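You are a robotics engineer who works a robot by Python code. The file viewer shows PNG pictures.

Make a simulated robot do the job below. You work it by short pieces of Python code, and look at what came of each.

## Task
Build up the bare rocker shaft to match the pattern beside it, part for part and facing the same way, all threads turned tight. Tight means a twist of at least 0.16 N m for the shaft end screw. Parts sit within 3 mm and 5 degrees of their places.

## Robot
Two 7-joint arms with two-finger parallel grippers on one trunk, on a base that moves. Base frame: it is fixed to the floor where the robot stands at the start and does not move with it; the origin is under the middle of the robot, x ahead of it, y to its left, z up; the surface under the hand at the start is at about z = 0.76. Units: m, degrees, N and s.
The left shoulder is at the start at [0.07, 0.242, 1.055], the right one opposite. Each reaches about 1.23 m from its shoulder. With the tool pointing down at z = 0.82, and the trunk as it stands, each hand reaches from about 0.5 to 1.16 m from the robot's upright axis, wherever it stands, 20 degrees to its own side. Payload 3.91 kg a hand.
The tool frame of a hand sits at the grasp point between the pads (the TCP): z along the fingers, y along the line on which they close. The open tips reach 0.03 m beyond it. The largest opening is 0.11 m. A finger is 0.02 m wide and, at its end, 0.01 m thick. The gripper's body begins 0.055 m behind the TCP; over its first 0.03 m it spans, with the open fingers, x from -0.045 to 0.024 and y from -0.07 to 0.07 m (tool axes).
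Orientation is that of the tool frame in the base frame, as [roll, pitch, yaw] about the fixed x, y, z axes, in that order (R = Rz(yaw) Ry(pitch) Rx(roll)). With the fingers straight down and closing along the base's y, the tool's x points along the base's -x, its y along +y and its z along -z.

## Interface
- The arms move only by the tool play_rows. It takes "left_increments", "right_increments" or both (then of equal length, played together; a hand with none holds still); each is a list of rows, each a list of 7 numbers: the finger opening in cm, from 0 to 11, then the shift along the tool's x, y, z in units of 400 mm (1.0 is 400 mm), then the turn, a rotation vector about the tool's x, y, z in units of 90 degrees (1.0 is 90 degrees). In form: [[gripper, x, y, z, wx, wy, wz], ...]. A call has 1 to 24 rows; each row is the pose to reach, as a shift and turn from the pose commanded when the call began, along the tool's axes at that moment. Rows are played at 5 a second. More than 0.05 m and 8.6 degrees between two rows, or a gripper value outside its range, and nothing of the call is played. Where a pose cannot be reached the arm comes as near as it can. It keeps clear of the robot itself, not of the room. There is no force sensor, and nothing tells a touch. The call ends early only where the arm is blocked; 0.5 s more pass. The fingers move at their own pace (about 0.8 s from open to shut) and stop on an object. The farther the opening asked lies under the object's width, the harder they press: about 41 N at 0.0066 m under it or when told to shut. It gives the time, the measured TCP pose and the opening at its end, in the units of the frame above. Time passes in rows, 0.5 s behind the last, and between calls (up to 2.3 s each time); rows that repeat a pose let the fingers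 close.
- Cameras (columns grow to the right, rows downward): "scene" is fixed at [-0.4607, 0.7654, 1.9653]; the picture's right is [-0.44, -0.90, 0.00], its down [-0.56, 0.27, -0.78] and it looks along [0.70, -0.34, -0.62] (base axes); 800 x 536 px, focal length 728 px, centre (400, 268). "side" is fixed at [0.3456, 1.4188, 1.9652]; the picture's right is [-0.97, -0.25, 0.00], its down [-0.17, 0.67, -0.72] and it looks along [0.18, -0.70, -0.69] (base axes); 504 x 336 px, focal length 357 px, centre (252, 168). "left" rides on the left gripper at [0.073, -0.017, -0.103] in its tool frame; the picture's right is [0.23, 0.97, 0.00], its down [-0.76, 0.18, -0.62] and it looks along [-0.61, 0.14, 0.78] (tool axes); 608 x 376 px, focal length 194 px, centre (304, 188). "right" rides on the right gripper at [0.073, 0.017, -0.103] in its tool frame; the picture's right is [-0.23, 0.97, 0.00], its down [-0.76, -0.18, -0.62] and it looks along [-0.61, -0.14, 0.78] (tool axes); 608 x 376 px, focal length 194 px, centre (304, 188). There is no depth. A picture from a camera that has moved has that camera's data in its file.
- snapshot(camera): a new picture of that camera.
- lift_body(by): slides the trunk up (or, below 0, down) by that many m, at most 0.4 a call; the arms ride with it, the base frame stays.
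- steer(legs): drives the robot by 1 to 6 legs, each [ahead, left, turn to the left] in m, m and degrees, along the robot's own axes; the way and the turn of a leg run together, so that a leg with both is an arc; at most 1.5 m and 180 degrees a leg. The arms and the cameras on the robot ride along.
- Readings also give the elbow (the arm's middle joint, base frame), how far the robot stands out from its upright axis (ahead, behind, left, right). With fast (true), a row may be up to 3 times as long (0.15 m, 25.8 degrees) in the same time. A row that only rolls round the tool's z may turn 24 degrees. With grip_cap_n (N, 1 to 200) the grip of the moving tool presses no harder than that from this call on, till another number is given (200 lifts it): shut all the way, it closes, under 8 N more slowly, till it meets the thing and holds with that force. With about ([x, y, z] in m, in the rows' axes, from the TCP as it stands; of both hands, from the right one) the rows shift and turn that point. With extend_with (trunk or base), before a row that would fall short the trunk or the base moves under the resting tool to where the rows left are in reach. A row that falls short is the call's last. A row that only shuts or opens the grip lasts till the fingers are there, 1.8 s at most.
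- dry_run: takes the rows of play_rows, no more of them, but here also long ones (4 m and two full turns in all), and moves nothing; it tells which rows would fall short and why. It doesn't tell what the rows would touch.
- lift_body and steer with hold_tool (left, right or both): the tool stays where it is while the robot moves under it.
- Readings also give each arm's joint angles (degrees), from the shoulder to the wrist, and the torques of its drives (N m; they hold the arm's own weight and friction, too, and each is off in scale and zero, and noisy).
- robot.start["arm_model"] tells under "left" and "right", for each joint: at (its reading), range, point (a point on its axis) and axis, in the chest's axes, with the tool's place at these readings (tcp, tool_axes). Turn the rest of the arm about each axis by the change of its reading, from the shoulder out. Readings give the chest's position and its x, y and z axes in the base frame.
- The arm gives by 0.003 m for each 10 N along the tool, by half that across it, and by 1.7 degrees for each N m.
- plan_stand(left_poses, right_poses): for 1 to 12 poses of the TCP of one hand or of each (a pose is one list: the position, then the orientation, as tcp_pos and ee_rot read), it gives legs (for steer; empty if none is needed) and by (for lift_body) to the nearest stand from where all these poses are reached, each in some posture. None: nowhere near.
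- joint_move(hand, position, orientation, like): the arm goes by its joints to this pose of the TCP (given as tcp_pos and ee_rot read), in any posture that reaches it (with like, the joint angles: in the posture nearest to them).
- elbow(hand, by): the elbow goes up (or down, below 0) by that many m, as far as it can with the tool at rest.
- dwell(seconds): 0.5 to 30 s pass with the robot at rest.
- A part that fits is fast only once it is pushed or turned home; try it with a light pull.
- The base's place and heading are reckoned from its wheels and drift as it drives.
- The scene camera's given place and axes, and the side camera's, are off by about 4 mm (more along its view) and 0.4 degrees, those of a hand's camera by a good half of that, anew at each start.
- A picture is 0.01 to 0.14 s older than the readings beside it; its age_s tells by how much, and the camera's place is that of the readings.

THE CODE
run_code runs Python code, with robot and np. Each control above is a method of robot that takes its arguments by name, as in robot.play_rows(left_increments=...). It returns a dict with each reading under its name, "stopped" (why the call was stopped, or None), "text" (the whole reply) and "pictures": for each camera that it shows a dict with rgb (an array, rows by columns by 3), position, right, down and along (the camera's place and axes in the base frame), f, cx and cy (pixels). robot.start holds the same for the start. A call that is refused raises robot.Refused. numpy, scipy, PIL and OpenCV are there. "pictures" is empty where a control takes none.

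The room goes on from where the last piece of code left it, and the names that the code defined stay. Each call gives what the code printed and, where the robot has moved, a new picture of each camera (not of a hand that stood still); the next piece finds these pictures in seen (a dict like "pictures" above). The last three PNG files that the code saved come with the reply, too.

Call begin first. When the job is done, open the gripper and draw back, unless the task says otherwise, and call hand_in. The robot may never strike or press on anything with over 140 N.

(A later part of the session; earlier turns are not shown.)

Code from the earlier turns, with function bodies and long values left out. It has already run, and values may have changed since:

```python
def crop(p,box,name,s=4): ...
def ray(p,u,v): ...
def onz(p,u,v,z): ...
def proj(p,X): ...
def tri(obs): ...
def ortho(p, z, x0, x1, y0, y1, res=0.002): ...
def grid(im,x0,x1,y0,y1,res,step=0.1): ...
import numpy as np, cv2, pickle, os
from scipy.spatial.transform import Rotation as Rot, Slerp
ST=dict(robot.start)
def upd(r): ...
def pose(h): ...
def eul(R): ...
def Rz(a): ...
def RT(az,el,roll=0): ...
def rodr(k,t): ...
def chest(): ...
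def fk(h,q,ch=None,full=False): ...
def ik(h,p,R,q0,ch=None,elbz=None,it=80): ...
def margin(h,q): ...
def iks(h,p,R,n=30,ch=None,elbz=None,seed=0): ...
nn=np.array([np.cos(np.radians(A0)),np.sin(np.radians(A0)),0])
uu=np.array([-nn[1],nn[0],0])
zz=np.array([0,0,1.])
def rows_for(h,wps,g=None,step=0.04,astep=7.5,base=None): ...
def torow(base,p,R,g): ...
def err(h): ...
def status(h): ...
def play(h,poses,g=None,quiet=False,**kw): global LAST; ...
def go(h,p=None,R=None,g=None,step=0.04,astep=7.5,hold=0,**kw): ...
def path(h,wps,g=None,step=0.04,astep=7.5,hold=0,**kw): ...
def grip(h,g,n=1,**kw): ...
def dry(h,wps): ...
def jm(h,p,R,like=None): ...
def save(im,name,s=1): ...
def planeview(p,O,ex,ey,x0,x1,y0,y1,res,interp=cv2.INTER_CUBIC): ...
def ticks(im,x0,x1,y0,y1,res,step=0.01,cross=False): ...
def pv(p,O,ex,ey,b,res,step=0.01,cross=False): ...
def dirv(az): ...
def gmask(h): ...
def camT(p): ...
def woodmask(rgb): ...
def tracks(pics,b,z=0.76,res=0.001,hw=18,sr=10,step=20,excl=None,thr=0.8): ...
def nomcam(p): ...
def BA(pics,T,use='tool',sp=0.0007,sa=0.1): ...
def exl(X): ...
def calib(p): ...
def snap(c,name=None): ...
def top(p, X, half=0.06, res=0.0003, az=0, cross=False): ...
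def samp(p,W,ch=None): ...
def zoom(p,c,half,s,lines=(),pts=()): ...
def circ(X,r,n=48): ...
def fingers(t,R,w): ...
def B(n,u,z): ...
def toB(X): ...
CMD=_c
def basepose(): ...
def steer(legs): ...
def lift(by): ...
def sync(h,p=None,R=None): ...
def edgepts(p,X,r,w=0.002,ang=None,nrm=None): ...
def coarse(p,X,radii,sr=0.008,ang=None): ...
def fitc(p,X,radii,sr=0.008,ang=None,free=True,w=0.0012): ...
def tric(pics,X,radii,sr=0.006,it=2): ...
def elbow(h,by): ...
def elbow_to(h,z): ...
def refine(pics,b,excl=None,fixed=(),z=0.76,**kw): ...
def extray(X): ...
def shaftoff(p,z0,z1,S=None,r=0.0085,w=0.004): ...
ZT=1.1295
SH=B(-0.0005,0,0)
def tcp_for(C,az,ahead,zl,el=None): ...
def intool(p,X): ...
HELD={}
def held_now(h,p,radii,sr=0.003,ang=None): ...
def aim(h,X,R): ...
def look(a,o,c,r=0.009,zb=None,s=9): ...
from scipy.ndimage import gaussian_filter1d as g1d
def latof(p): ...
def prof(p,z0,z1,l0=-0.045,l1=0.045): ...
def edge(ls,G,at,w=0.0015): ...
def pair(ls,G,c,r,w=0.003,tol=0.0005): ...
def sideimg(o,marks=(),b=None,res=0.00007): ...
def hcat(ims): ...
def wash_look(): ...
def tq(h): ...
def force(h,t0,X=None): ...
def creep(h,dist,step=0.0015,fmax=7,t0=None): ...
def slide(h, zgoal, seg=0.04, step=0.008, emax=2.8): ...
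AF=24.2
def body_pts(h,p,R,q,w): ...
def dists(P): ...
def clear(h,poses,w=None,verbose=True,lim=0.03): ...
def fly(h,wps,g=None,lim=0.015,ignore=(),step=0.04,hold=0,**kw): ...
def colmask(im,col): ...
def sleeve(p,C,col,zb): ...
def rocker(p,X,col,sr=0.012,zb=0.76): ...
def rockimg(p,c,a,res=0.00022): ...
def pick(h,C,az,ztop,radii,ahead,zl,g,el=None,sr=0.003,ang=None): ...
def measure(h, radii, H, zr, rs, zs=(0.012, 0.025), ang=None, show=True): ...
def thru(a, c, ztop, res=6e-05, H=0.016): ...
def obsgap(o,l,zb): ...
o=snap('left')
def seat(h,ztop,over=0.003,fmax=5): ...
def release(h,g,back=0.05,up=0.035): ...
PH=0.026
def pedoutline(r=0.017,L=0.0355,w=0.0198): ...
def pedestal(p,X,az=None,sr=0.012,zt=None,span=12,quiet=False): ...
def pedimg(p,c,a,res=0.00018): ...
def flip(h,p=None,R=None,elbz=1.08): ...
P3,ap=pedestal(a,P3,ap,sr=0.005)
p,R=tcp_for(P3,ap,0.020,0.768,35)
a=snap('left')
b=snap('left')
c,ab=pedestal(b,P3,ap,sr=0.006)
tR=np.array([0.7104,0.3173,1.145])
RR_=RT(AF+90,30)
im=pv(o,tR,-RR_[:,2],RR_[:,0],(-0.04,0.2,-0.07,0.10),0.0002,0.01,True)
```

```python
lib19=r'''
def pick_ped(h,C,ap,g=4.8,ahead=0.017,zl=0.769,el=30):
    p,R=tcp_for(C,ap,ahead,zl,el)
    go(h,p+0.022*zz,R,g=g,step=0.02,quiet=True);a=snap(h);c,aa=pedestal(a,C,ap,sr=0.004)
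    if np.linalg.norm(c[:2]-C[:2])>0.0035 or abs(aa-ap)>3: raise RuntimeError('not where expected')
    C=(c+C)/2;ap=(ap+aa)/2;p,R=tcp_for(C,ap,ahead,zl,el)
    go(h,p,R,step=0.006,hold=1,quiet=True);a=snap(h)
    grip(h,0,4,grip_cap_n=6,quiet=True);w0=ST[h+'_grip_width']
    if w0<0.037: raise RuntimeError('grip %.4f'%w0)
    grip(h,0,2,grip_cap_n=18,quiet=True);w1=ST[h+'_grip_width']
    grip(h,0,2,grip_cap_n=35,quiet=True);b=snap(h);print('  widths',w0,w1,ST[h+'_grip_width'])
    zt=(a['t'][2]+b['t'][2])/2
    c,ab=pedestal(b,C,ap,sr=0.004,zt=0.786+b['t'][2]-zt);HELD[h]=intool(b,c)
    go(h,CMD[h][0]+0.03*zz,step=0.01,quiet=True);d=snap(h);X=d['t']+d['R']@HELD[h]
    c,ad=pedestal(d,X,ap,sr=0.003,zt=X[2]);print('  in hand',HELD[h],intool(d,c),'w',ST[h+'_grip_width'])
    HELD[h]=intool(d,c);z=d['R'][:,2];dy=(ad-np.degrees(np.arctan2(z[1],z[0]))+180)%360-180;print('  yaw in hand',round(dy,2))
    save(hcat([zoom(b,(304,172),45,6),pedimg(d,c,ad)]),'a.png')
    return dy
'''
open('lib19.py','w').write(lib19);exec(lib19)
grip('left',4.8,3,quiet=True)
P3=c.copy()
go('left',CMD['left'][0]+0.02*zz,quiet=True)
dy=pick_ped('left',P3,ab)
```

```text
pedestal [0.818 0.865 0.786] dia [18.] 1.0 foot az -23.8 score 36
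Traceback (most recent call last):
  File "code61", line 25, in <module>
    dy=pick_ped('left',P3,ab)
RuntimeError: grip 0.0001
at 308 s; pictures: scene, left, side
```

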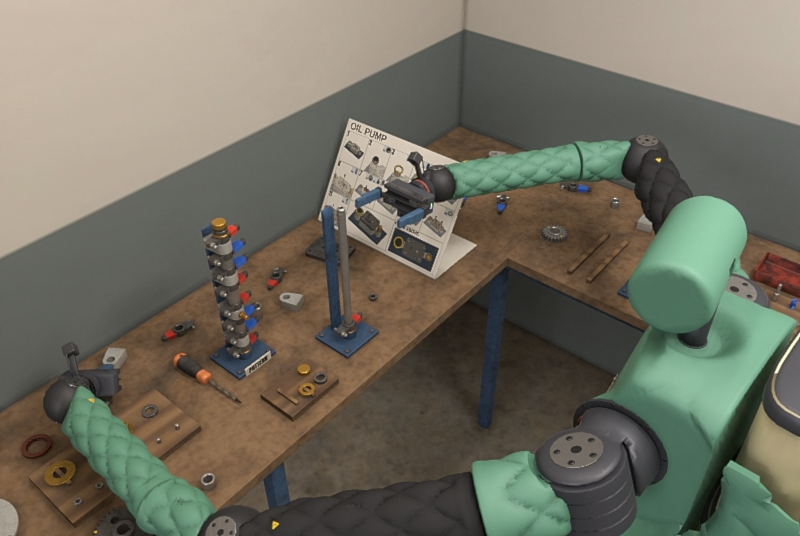

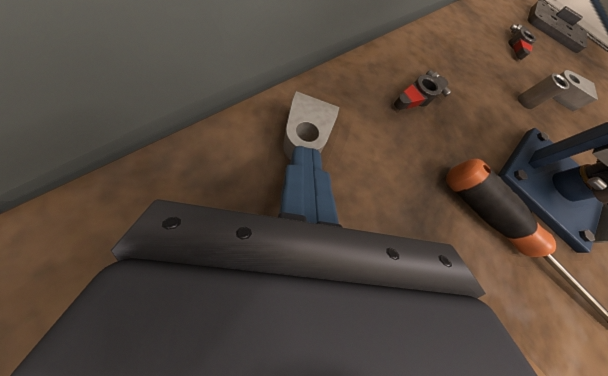

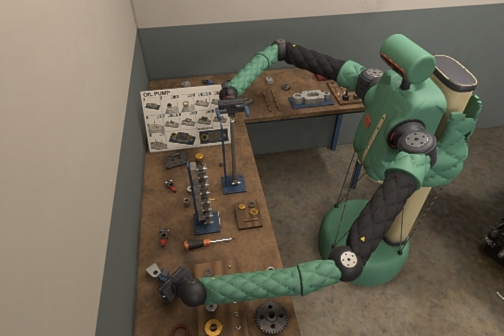

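```python
go('left',CMD['left'][0]+0.03*zz-0.005*dirv(-24),g=7,grip_cap_n=200)
a=snap('left');P3,ap=pedestal(a,P3+0.05*dirv(-24),sr=0.015);print(toB(P3))
save(hcat([pedimg(a,P3,ap,0.00013),pv(a,B(0,0,0.76),-uu,nn,(-0.56,-0.28,0.2,0.46),0.00035)]),'a.png')
```

```text
left pos [0.8094 0.8686 0.8226] err mm [-0.5  0.  -0.1] deg [-0.1 -0.1 -0.2] w 0.0701 q [ 71.  47. -66.  52. -56.  50. -63.] elb [0.19 0.74 0.94]
  pedestal [0.8564 0.8493 0.786 ] dia [17.8] 0.9 foot az 327.0 score 36
[0.3483 0.4108 0.786 ]
at 309 s; pictures: scene, left, side, a.png
```

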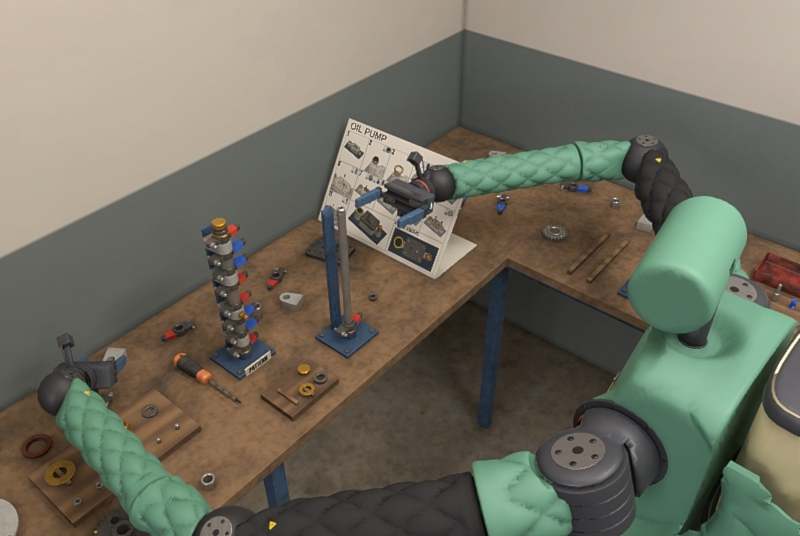

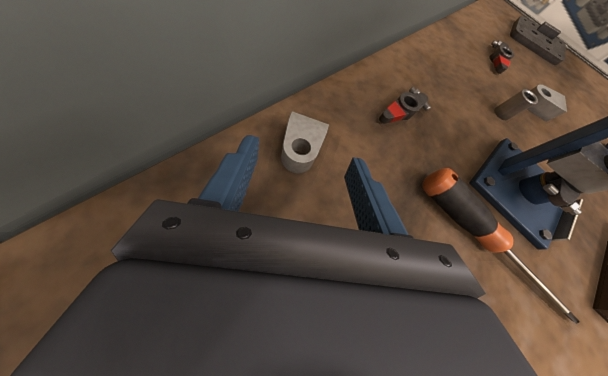

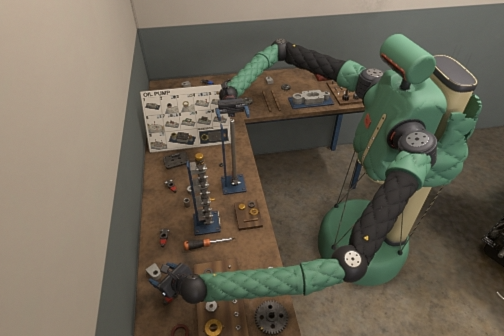

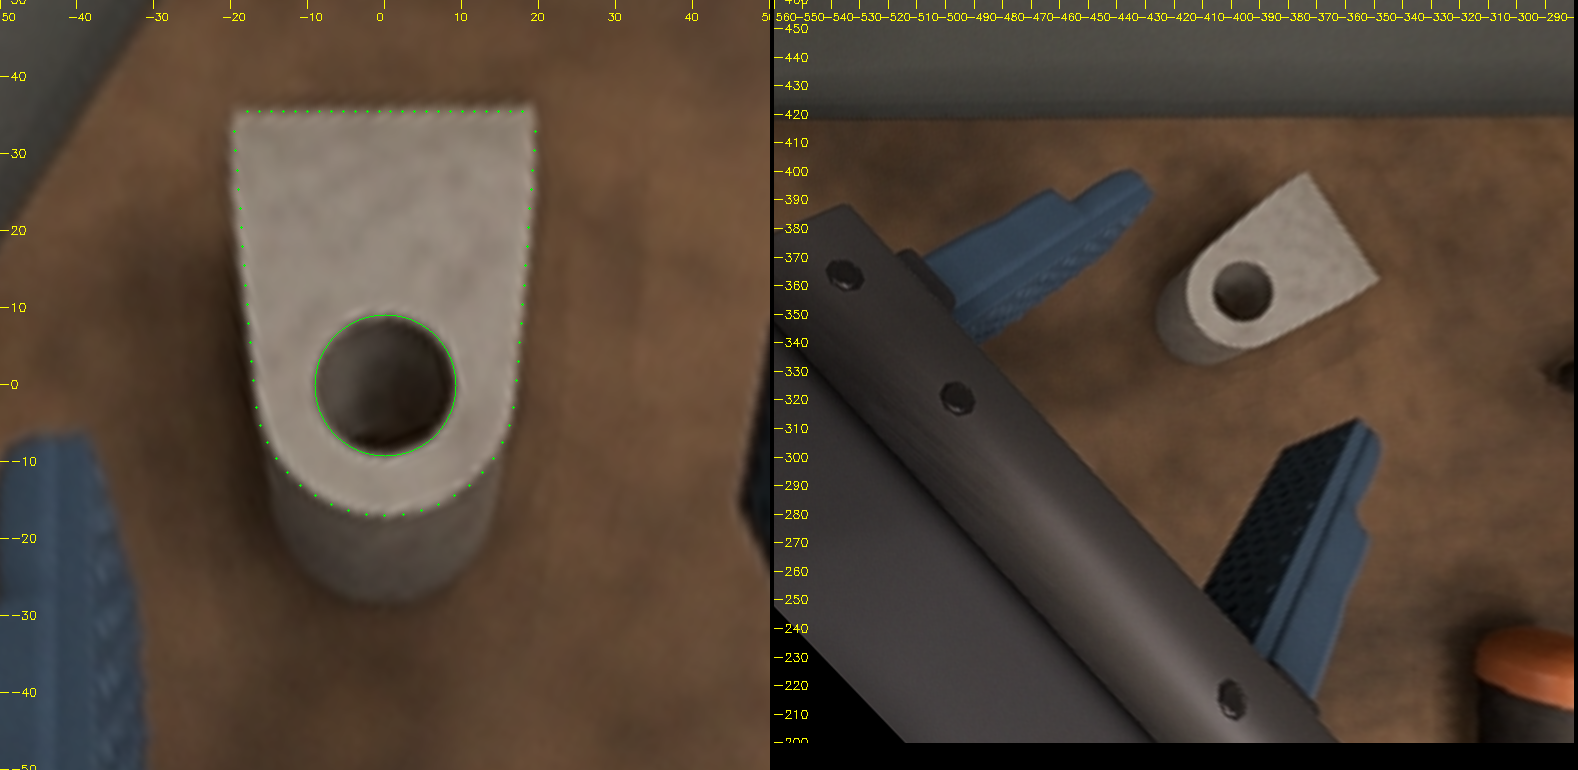

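```python
lib19=lib19.replace("ahead=0.017,zl=0.769,el=30","ahead=0.034,zl=0.767,el=24").replace("""    grip(h,0,4,grip_cap_n=6,quiet=True);w0""","""    grip(h,3.6,4,grip_cap_n=6,quiet=True);w0""").replace("if w0<0.037","if w0<0.0385").replace("grip(h,0,2,grip_cap_n=18","grip(h,3.2,2,grip_cap_n=18").replace("grip(h,0,2,grip_cap_n=35","grip(h,2.8,2,grip_cap_n=200")
open('lib19.py','w').write(lib19);exec(lib19)
ap=-33
p,R=tcp_for(P3,ap,0.034,0.767,24)
q,e,el_=ik('left',p,R,ST['left_joint angles']);print(np.round(q),e,el_)
clear('left',rows_for('left',[(p+0.03*zz,R),(p,R)]),w=0.048)
r=dry('left',[(p+0.03*zz,R),(p,R)])
```

```text
[ 72.  32. -60.  27. -48.  63. -84.] 1.9312139582571318e-07 [0.3078 0.6606 0.9271]
  clear {'wall': (9, 'finger', 1), 'bench': (10, 'finger', 2)} of 3 margin 25
every row is in reach
at 309 s; pictures: scene, side
```

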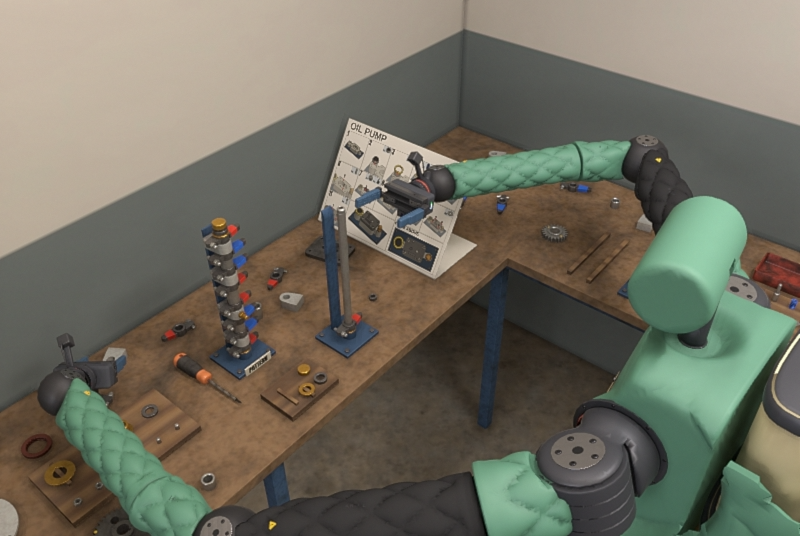

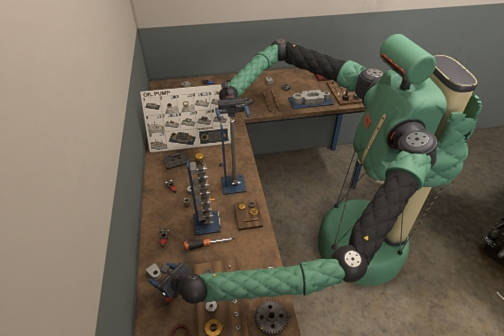

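```python
lib19=lib19.replace("go(h,p+0.022*zz,R,g=g,step=0.02,quiet=True);a=snap(h)","go(h,p+0.03*zz-0.03*dirv(ap),R,g=g,step=0.02,quiet=True);go(h,p+0.008*zz-0.03*dirv(ap),R,step=0.01,quiet=True);a=snap(h)")
open('lib19.py','w').write(lib19);exec(lib19)
dy=pick_ped('left',P3,ap,g=5.0)
```

```text
pedestal [0.8564 0.8496 0.786 ] dia [17.9] 0.93 foot az -32.8 score 42
  widths 0.0399 0.0396 0.0391
  pedestal [0.8567 0.8497 0.7861] dia [17.9] 1.0 foot az -33.6 score 39
  pedestal [0.8562 0.8494 0.8149] dia [18.] 1.0 foot az -33.6 score 36
  in hand [-0.0073 -0.0006 -0.0086] [-0.0073 -0.0006 -0.0087] w 0.0391
  yaw in hand -0.55
at 317 s; pictures: scene, left, side, a.png
```

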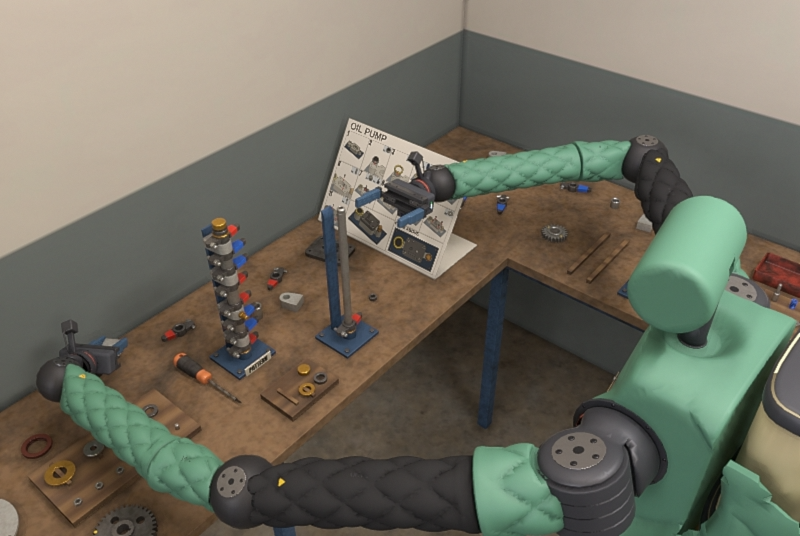

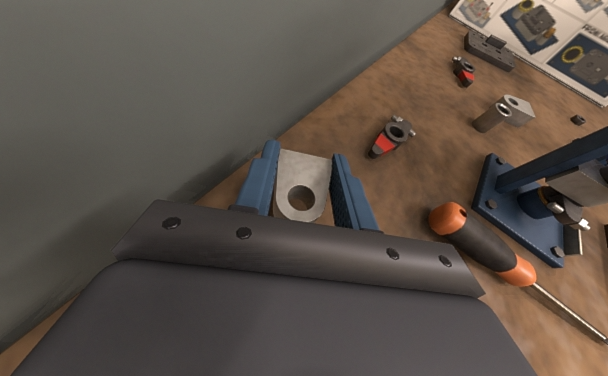

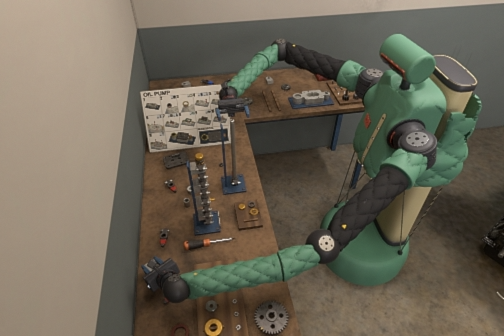

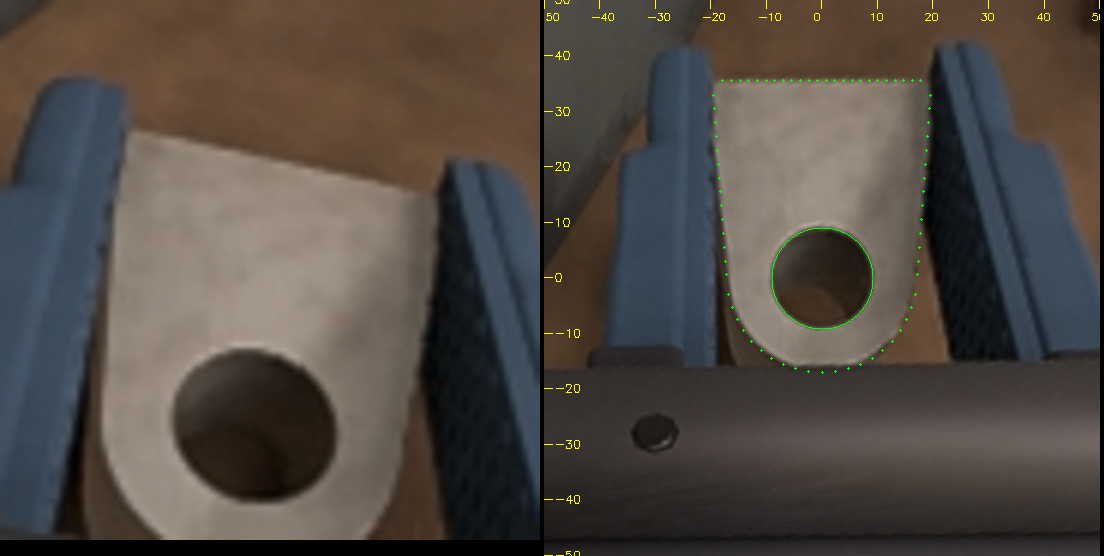

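```python
fly('left',[(CMD['left'][0]+0.07*zz-0.04*nn,None),(B(0.10,0.50,1.03),RT(5,30))],ignore=('wall',))
flip('left',B(0.08,0.50,1.05),RT(20,30))
a=snap('left');X=a['t']+a['R']@HELD['left']
R=RT(AF-dy,24)
fly('left',[(B(-0.04,0.36,1.12),R),(B(-0.05,0.14,1.2),R),(aim('left',B(0,0,ZT+PH+0.03),R),R)])
go('left',aim('left',B(0.0015,0,ZT+PH+0.005),R),step=0.01,hold=1)
lib20=r'''
def ped_measure(h,gap_guess=None,rn=0.017):
    oh='left' if h=='right' else 'right'
    a=snap(h);o=snap(oh);X=a['t']+a['R']@HELD[h]
    c,ap=pedestal(a,X,AF,sr=0.002,zt=X[2],quiet=True);zb=c[2]-PH
    v,lo=latof(o);sg=np.sign(lo@nn)
    ls,G=prof(o,ZT-0.03,ZT-0.012);so=pair(ls,G,0.0,0.0089,0.004,0.0004)
    ls,G=prof(o,zb+0.002,zb+0.010);ne,g=edge(ls,G,so[0]-sg*rn,0.003)
    dn=sg*(ne+sg*rn-so[0])
    print('  yaw err %.1f'%(ap-AF),'in hand',intool(a,c),'obs shaft',np.round(np.array(so)*[1000,1000,1],2),'nose %.2f (%d)'%(ne*1000,g),'OFF n %.2f'%(dn*1000),'gap %.1f'%((zb-ZT)*1000))
    mk=[(so[0]+k*so[1]/2,ZT-0.022,ZT-0.012,(0,255,0)) for k in(-1,1)]+[(ne,zb-0.003,zb,(255,0,0)),(ne,zb+0.01,zb+0.013,(255,0,0))]
    b=(-0.025,0.05) if sg>0 else(-0.05,0.025)
    save(hcat([thru(a,c,ZT),sideimg(o,mk,b=b+(ZT-0.03,ZT+0.025),res=0.00008)]),'a.png')
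    return dn,a,o,c
'''
open('lib20.py','w').write(lib20);exec(lib20)
dn,a,o,c=ped_measure('left')
```

```text
clear {'wall': (26, 'finger', 0)} of 10 margin 36
left pos [0.5929 0.8311 1.029 ] err mm [-0.3  0.3 -1. ] deg [ 0.1 -0.2 -0.3] w 0.0391 q [ 85.  78. -76. 101. -99.  39.  10.] elb [-0.07  0.79  1.05]
  like [  98.   78.  -89.  106.   61.  -45. -141.] 0.0
Traceback (most recent call last):
  File "code65", line 3, in <module>
    flip('left',B(0.08,0.50,1.05),RT(20,30))
    ~~~~^^^^^^^^^^^^^^^^^^^^^^^^^^^^^^^^^^^^
  File "code58", line 7, in flip
    jm(h,p,R,like=q)
    ~~^^^^^^^^^^^^^^
Refused: it found no way there; nothing moved
at 320 s; pictures: scene, left, side
```

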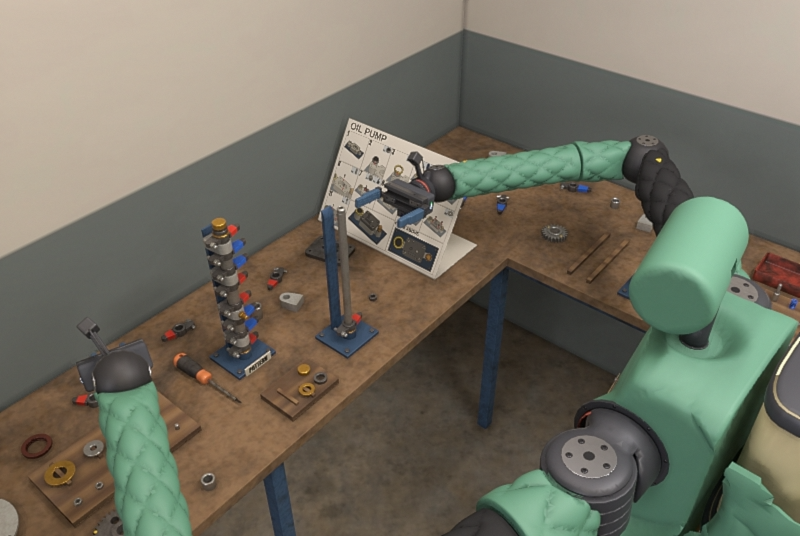

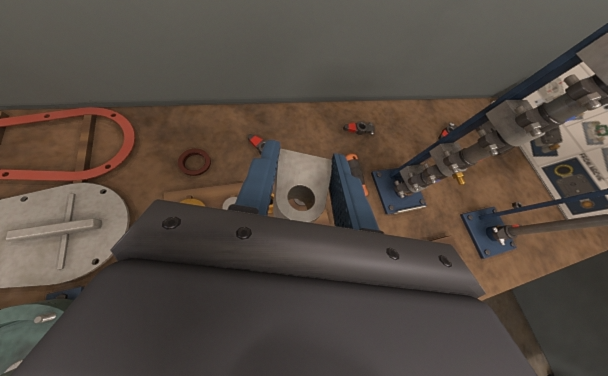

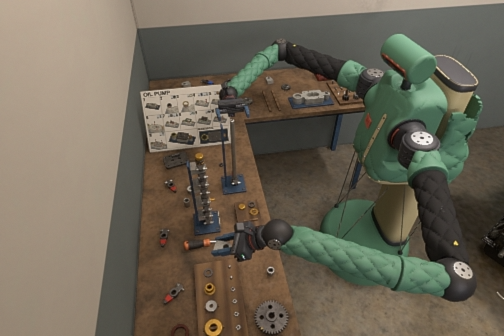

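```python
def simq(h,wps):
    q=np.array(ST[h+'_joint angles'])
    for p,R in rows_for(h,wps):
        q,e,el=ik(h,p,R,q,it=15)
    return q,e
def cross(h,az1,el1,side=25):
    # pass joint 6 through zero with joint 5 near zero, the wrist centre staying where it is
    p,R=CMD[h];W=p-0.19*R[:,2]
    for k in range(2):
        q=np.array(ST[h+'_joint angles'],float);s=np.sign(q[5]) if k==0 else s
        q2=q.copy();q2[4]=0;q2[5]=s*side*(1 if k==0 else -1);q2[6]=q[6]+q[4]*np.cos(np.radians(q[5]))
        z=fk(h,q2)[1][:,2];az=np.degrees(np.arctan2(z[1],z[0]));el=-np.degrees(np.arcsin(z[2]))
        R=RT(az,el);print('  via az %.0f el %.0f'%(az,el))
        R0=CMD[h][1];n=int(np.ceil(np.degrees(np.linalg.norm(Rot.from_matrix(R0.T@R).as_rotvec()))/6))
        Rs=Slerp([0,1],Rot.from_matrix([R0,R]))(np.arange(1,n+1)/n).as_matrix()
        fly(h,[(W+0.19*r[:,2],r) for r in Rs])
cross('left',0,0)
```

```text
via az -27 el -8
  clear {} of 9 margin 44
left pos [0.5957 0.7311 1.149 ] err mm [-1.2  0.5 -1.3] deg [-0.  -0.   0.1] w 0.0391 q [ 58.  74. -43. 101. -23.  27. -67.] elb [-0.06  0.79  0.99]
  via az 24 el -13
  clear {} of 9 margin 44
left pos [0.5994 0.8911 1.1688] err mm [ 1.1 -0.2 -0. ] deg [-0.3  0.2  0.1] w 0.0391 q [ 88.  78. -82. 101. -16. -26. -77.] elb [-0.08  0.79  1.08]
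at 325 s; pictures: scene, left, side
```

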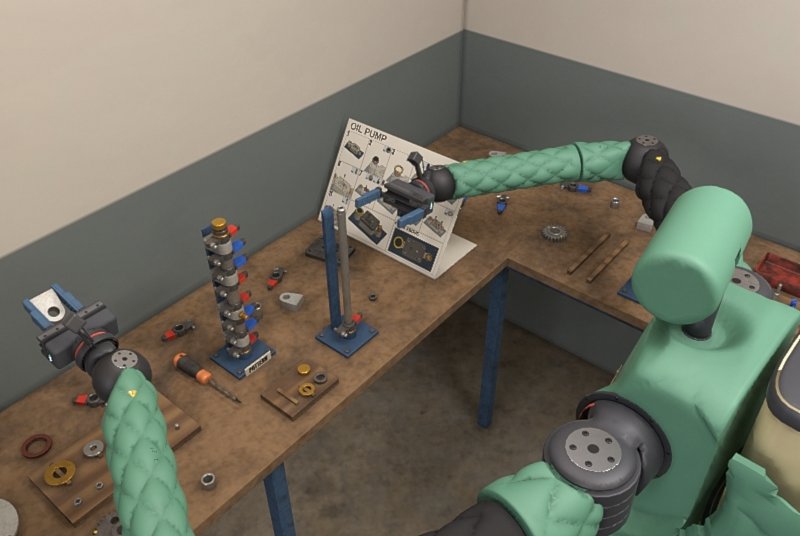

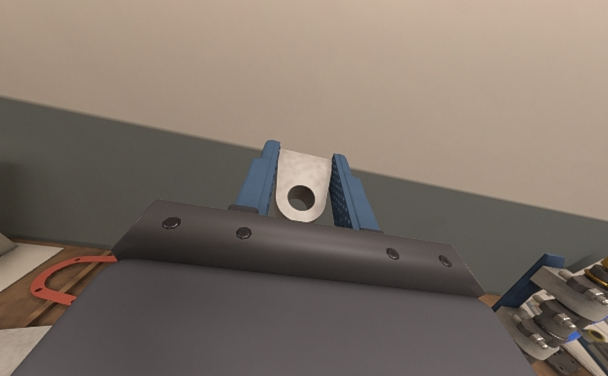

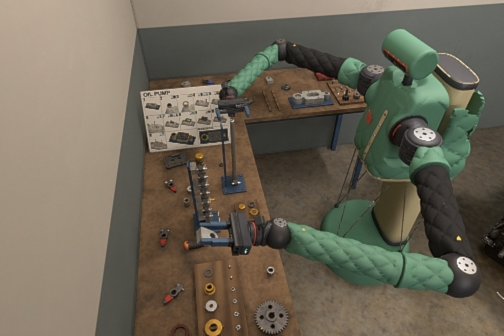

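```python
R=RT(AF-dy,24)
fly('left',[(B(0.02,0.45,1.2),RT(AF,10)),(B(-0.03,0.2,1.22),R),(aim('left',B(0,0,ZT+PH+0.035),R),R)])
go('left',aim('left',B(0.0015,0,ZT+PH+0.005),R),step=0.01,hold=1)
lib20=r'''
def ped_measure(h,gap_guess=None,rn=0.017):
    oh='left' if h=='right' else 'right'
    a=snap(h);o=snap(oh);X=a['t']+a['R']@HELD[h]
    c,ap=pedestal(a,X,AF,sr=0.002,zt=X[2],quiet=True);zb=c[2]-PH
    v,lo=latof(o);sg=np.sign(lo@nn)
    ls,G=prof(o,ZT-0.03,ZT-0.012);so=pair(ls,G,0.0,0.0089,0.004,0.0004)
    ls,G=prof(o,zb+0.002,zb+0.010);ne,g=edge(ls,G,so[0]-sg*rn,0.003)
    dn=sg*(ne+sg*rn-so[0])
    print('  yaw err %.1f'%(ap-AF),'in hand',intool(a,c),'obs shaft',np.round(np.array(so)*[1000,1000,1],2),'nose %.2f (%d)'%(ne*1000,g),'OFF n %.2f'%(dn*1000),'gap %.1f'%((zb-ZT)*1000))
    mk=[(so[0]+k*so[1]/2,ZT-0.022,ZT-0.012,(0,255,0)) for k in(-1,1)]+[(ne,zb-0.003,zb,(255,0,0)),(ne,zb+0.01,zb+0.013,(255,0,0))]
    b=(-0.025,0.05) if sg>0 else(-0.05,0.025)
    save(hcat([thru(a,c,ZT),sideimg(o,mk,b=b+(ZT-0.03,ZT+0.025),res=0.00008)]),'a.png')
    return dn,a,o,c
'''
open('lib20.py','w').write(lib20);exec(lib20)
dn,a,o,c=ped_measure('left')
```

```text
clear {'shaft': (52, 'finger', 15)} of 17 margin 18
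left pos [0.7148 0.3353 1.1943] err mm [ 1.2 -1.7  0.6] deg [-0.1  0.2 -0.1] w 0.0391 q [110.  36. -89. 118.  44. -88. -95.] elb [0.27 0.68 1.23]
left pos [0.7156 0.3374 1.1633] err mm [ 0.6 -0.2 -0.4] deg [-0.1  0.2 -0.1] w 0.0391 q [108.  36. -90. 119.  42. -87. -94.] elb [0.27 0.68 1.22]
  yaw err 0.0 in hand [-0.0072 -0.0006 -0.0085] obs shaft [ 1.51 17.35  8.13] nose -18.35 (65) OFF n -2.86 gap 4.8
at 332 s; pictures: scene, left, side, a.png
```

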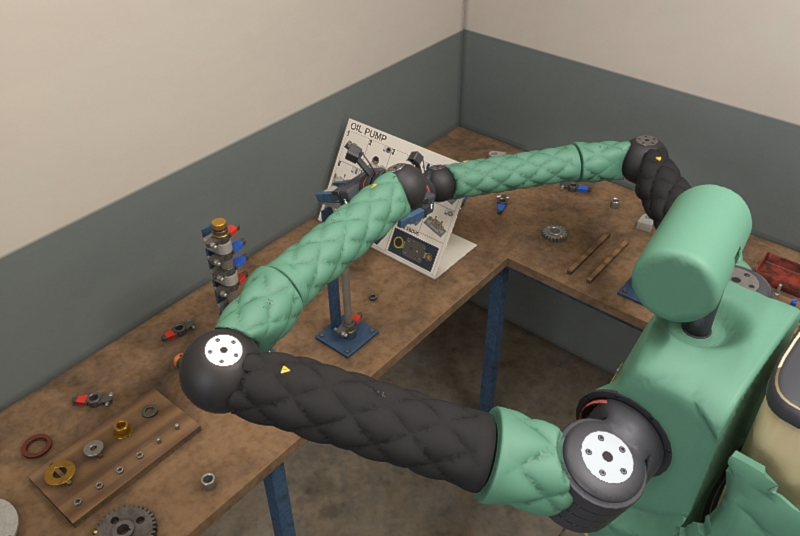

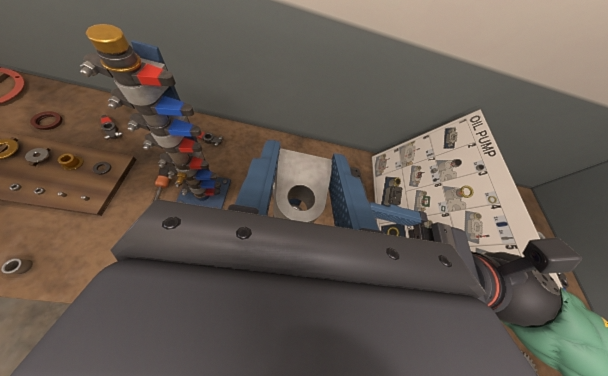

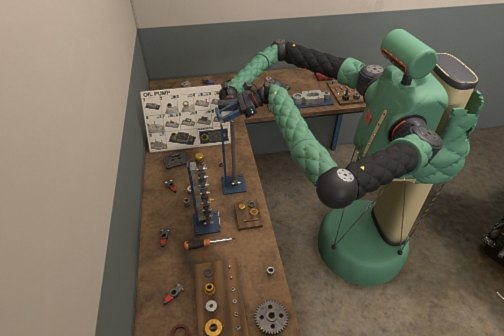

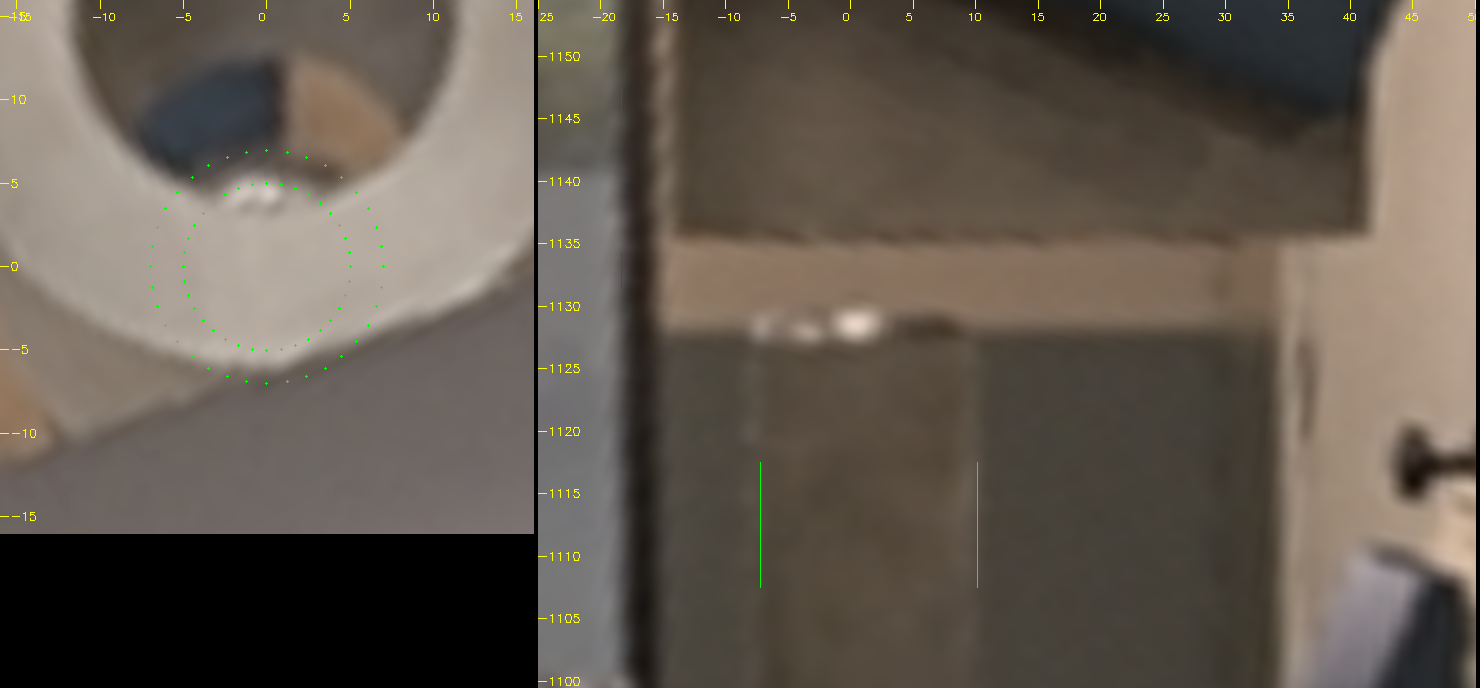

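```python
lib20=lib20.replace("""    dn=sg*(ne+sg*rn-so[0])
""","""    dn=sg*(ne+sg*rn-so[0])
    cp=o['position'];F=c+0.0357*dirv(ap);F=min([F+k*0.02*dirv(ap+90) for k in(-1,1)],key=lambda x:np.linalg.norm((x-cp)[:2]))
    D=(SH-cp)@v;k_=D/((F-cp)@v);pred=((F-c)@lo+so[0])*k_
    fe,g2=edge(ls,G,pred,0.003);df=sg*(fe-pred)/k_
    print('  foot %.2f (%d) OFF n by foot %.2f'%(fe*1000,g2,df*1000));dn=df
""").replace("(ne,zb+0.01,zb+0.013,(255,0,0))]","(ne,zb+0.01,zb+0.013,(255,0,0)),(fe,zb-0.003,zb,(255,0,0))]").replace("so[0]-sg*rn,0.003)","so[0]-sg*rn,0.0015)")
open('lib20.py','w').write(lib20);exec(lib20)
go('left',CMD['left'][0]-0.001*nn-0.0047*zz,step=0.003,hold=1)
dn,a,o,c=ped_measure('left')
```

```text
left pos [0.7134 0.3376 1.1601] err mm [-0.7  0.4  1.1] deg [-0.1  0.2 -0. ] w 0.0391 q [108.  36. -90. 119.  41. -87. -93.] elb [0.27 0.68 1.21]
  foot 41.01 (102) OFF n by foot -0.02
  yaw err 0.0 in hand [-0.0072 -0.0006 -0.0085] obs shaft [ 1.78 17.38  8.74] nose -15.30 (27) OFF n -0.02 gap 1.0
at 333 s; pictures: scene, left, side, a.png
```

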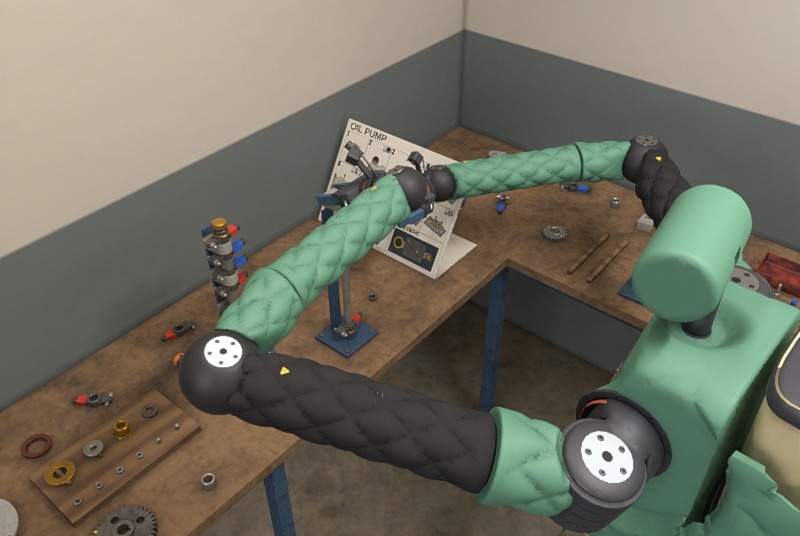

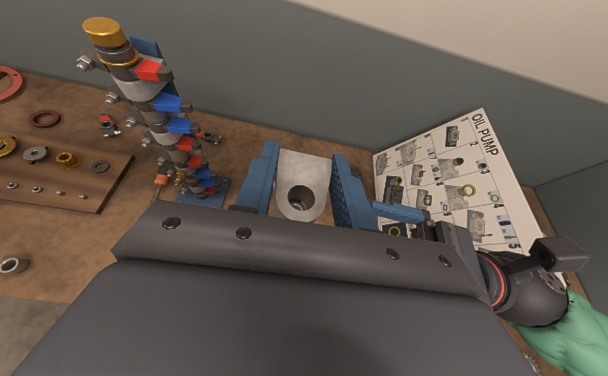

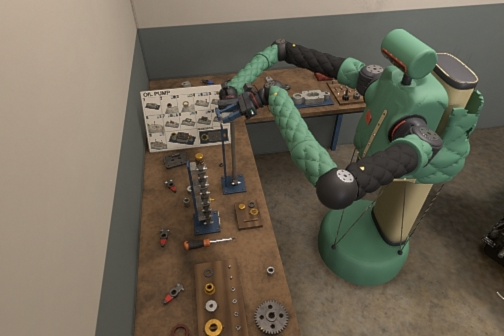

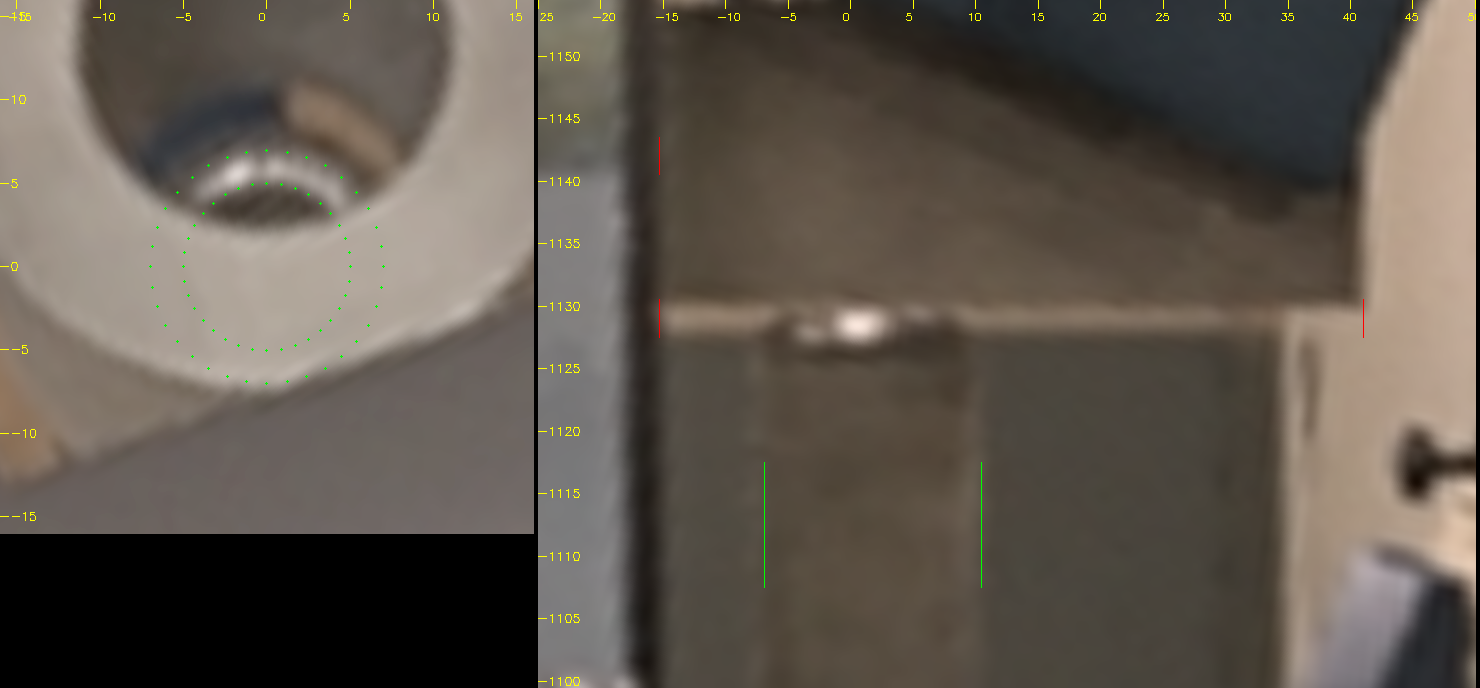

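```python
go('left',CMD['left'][0]+0.0002*latof(a)[1],quiet=True)
ok=creep('left',0.014,step=0.002,fmax=5)
if ok: ok=creep('left',0.02,step=0.005,fmax=6)
if ok: ok=slide('left',1.045,seg=0.02,step=0.005)
o=snap('right');a=snap('left')
save(hcat([sideimg(o,b=(-0.14,0.06,1.02,1.19),res=0.0002),zoom(a,(304,150),80,5)]),'a.png')
```

```text
z 1.1570 F n,u,z [ 1.3 -0.  -0.6] err [-0.1 -0.3  0.1]
 z 1.1550 F n,u,z [-1.6  0.3  0.4] err [ 0.5  0.6 -0.9]
 z 1.1530 F n,u,z [ 0.8  0.3 -0.8] err [ 0.  -1.2 -0.1]
 z 1.1510 F n,u,z [-0.1 -0.5  0.5] err [0.7 0.5 0.7]
 z 1.1490 F n,u,z [ 1.5  0.4 -0.3] err [-1.5 -0.4  2.1]
 z 1.1470 F n,u,z [0.6 0.5 0.7] err [ 0.5 -0.8  1.1]
 z 1.1450 F n,u,z [ 1.4 -0.4  4.1] err [ 0.5 -0.8  3.1]
 z 1.1400 F n,u,z [ 1.6  0.7 -4.5] err [0.3 0.8 0.3]
 z 1.1350 F n,u,z [ 3.6  0.1 -2.3] err [1.1 0.7 1.8]
 z 1.1300 F n,u,z [2.7 0.3 4.8] err [-0.5 -0.6  3.1]
 z 1.1250 F n,u,z [ 3.2 -0.3  9.3] err [-1.5 -0.5  4.9]
contact
at 339 s; pictures: scene, left, side, a.png
```

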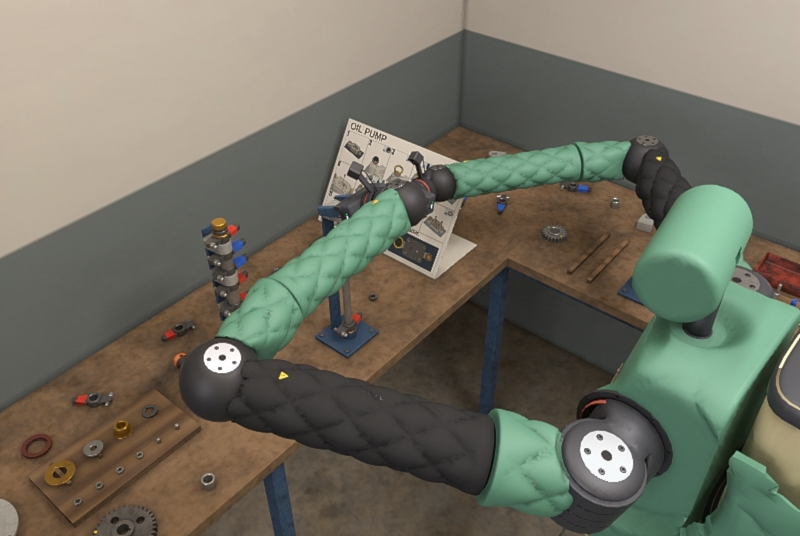

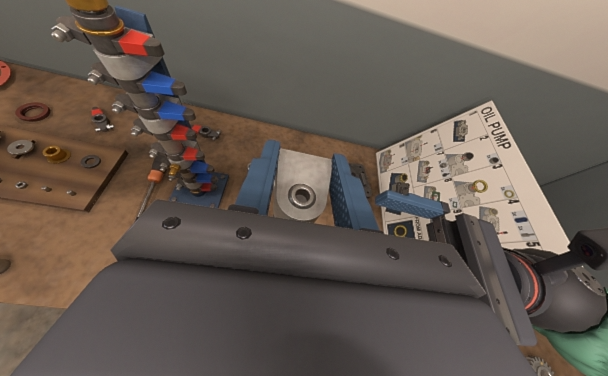

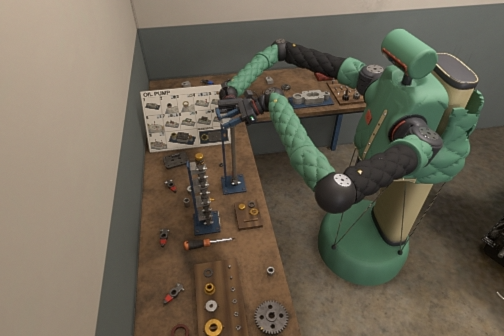

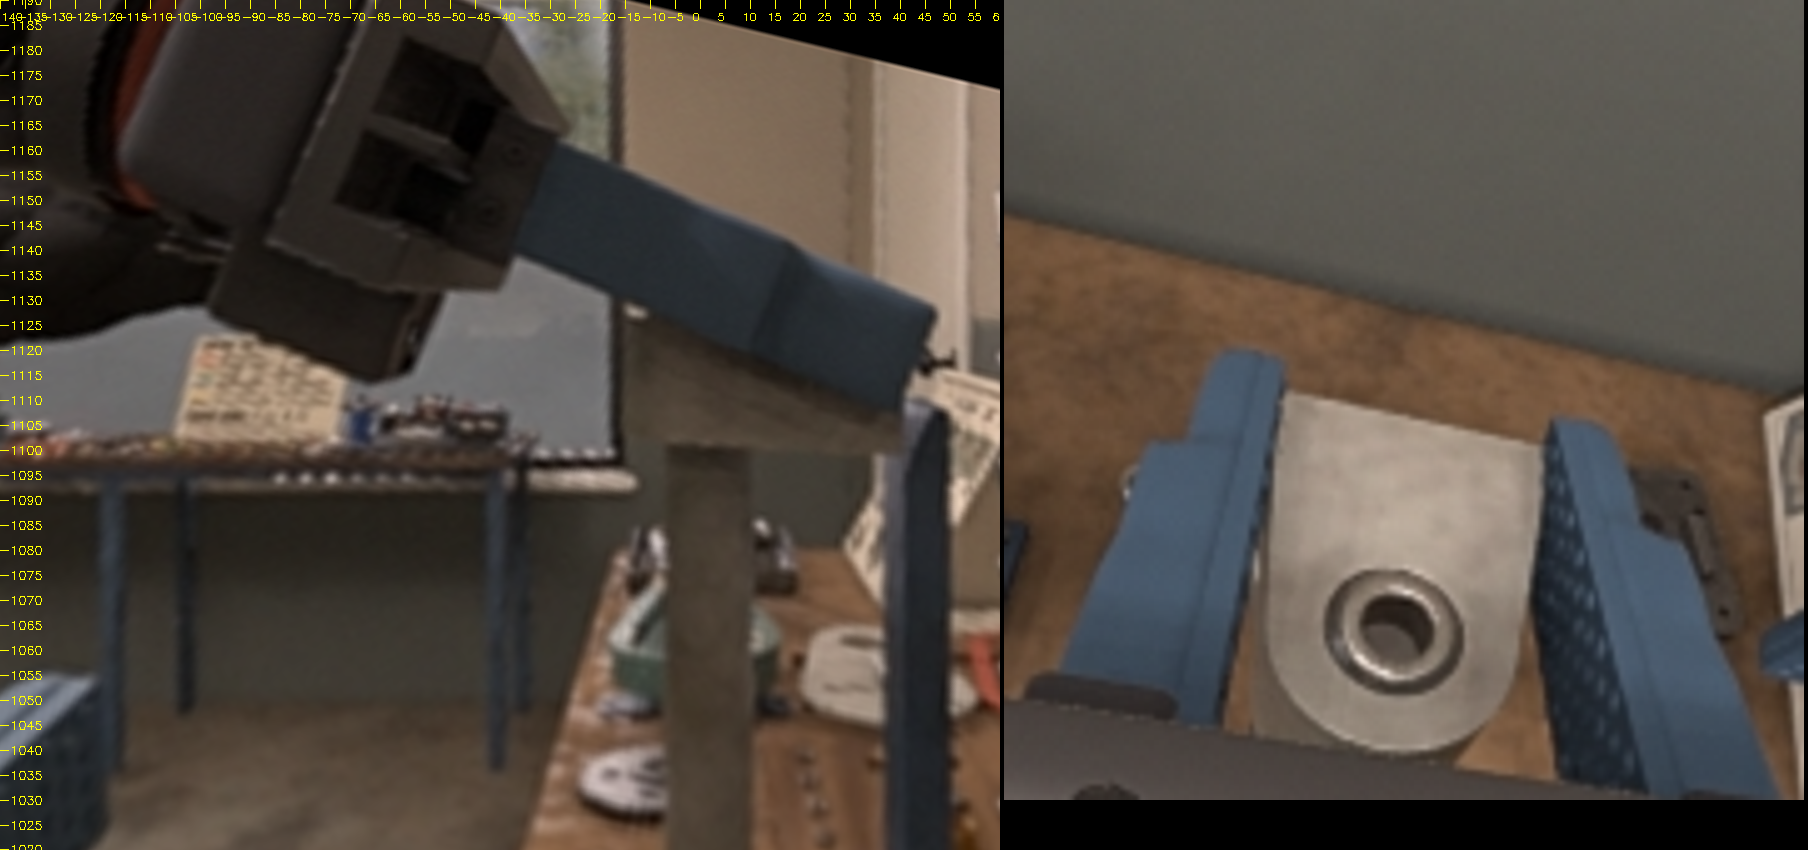

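```python
def ped_tilt(o,h):
    t,R=pose(h);c=t+R@HELD[h];sg=np.sign((o['position']-SH)@uu);out=[]
    for s in np.r_[np.linspace(-0.004,0.006,4),np.linspace(0.014,0.034,7)]:
        w=min(0.02,0.017+max(s,0)*0.11);X=c+s*nn+sg*w*uu;zs=c[2]-PH+np.arange(-0.005,0.005,0.00005)
        W=X*[1,1,0]+zs[:,None,None]*zz+np.linspace(-0.001,0.001,5)[None,:,None]*nn
        g=np.linalg.norm(g1d(samp(o,W).mean(1),6,axis=0,order=1,mode='nearest'),axis=1);out.append((s,zs[g.argmax()]))
    out=np.array(out);print('  foot-edge z',np.round((out[:,1]-1)*1000,1),'slope deg %.2f'%np.degrees(np.polyfit(out[:,0],out[:,1],1)[0]))
status('left');ped_tilt(o,'left');print(tq('left'))
go('left',CMD['left'][0]+0.005*zz,step=0.003,hold=1);print(tq('left'))
o=snap('right');ped_tilt(o,'left')
save(sideimg(o,b=(-0.03,0.055,1.085,1.14),res=0.00008),'a.png')
```

```text
left pos [0.7129 0.3359 1.1299] err mm [-1.2 -1.1  4.9] deg [ 0.1 -0.6 -0.1] w 0.0391 q [106.  37. -92. 120.  38. -87. -91.] elb [0.28 0.68 1.2 ]
  foot-edge z [103.5 103.5 103.  103.1 102.4 102.4 102.1 102.  101.5 101.6 101.8] slope deg -3.05
[36.19 -9.87 10.95 -2.4   1.84 -0.39  0.01]
left pos [0.7129 0.3359 1.1298] err mm [-1.2 -1.1 -0.2] deg [ 0.1 -0.4 -0. ] w 0.0391 q [106.  37. -92. 120.  38. -87. -92.] elb [0.28 0.69 1.2 ]
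[44.4  -5.9  17.95 -6.65 -0.24 -0.55 -0.16]
  foot-edge z [103.1 102.7 102.7 102.7 102.  102.1 101.4 101.7 101.7 101.2 101.4] slope deg -2.71
at 339 s; pictures: scene, side, a.png
```

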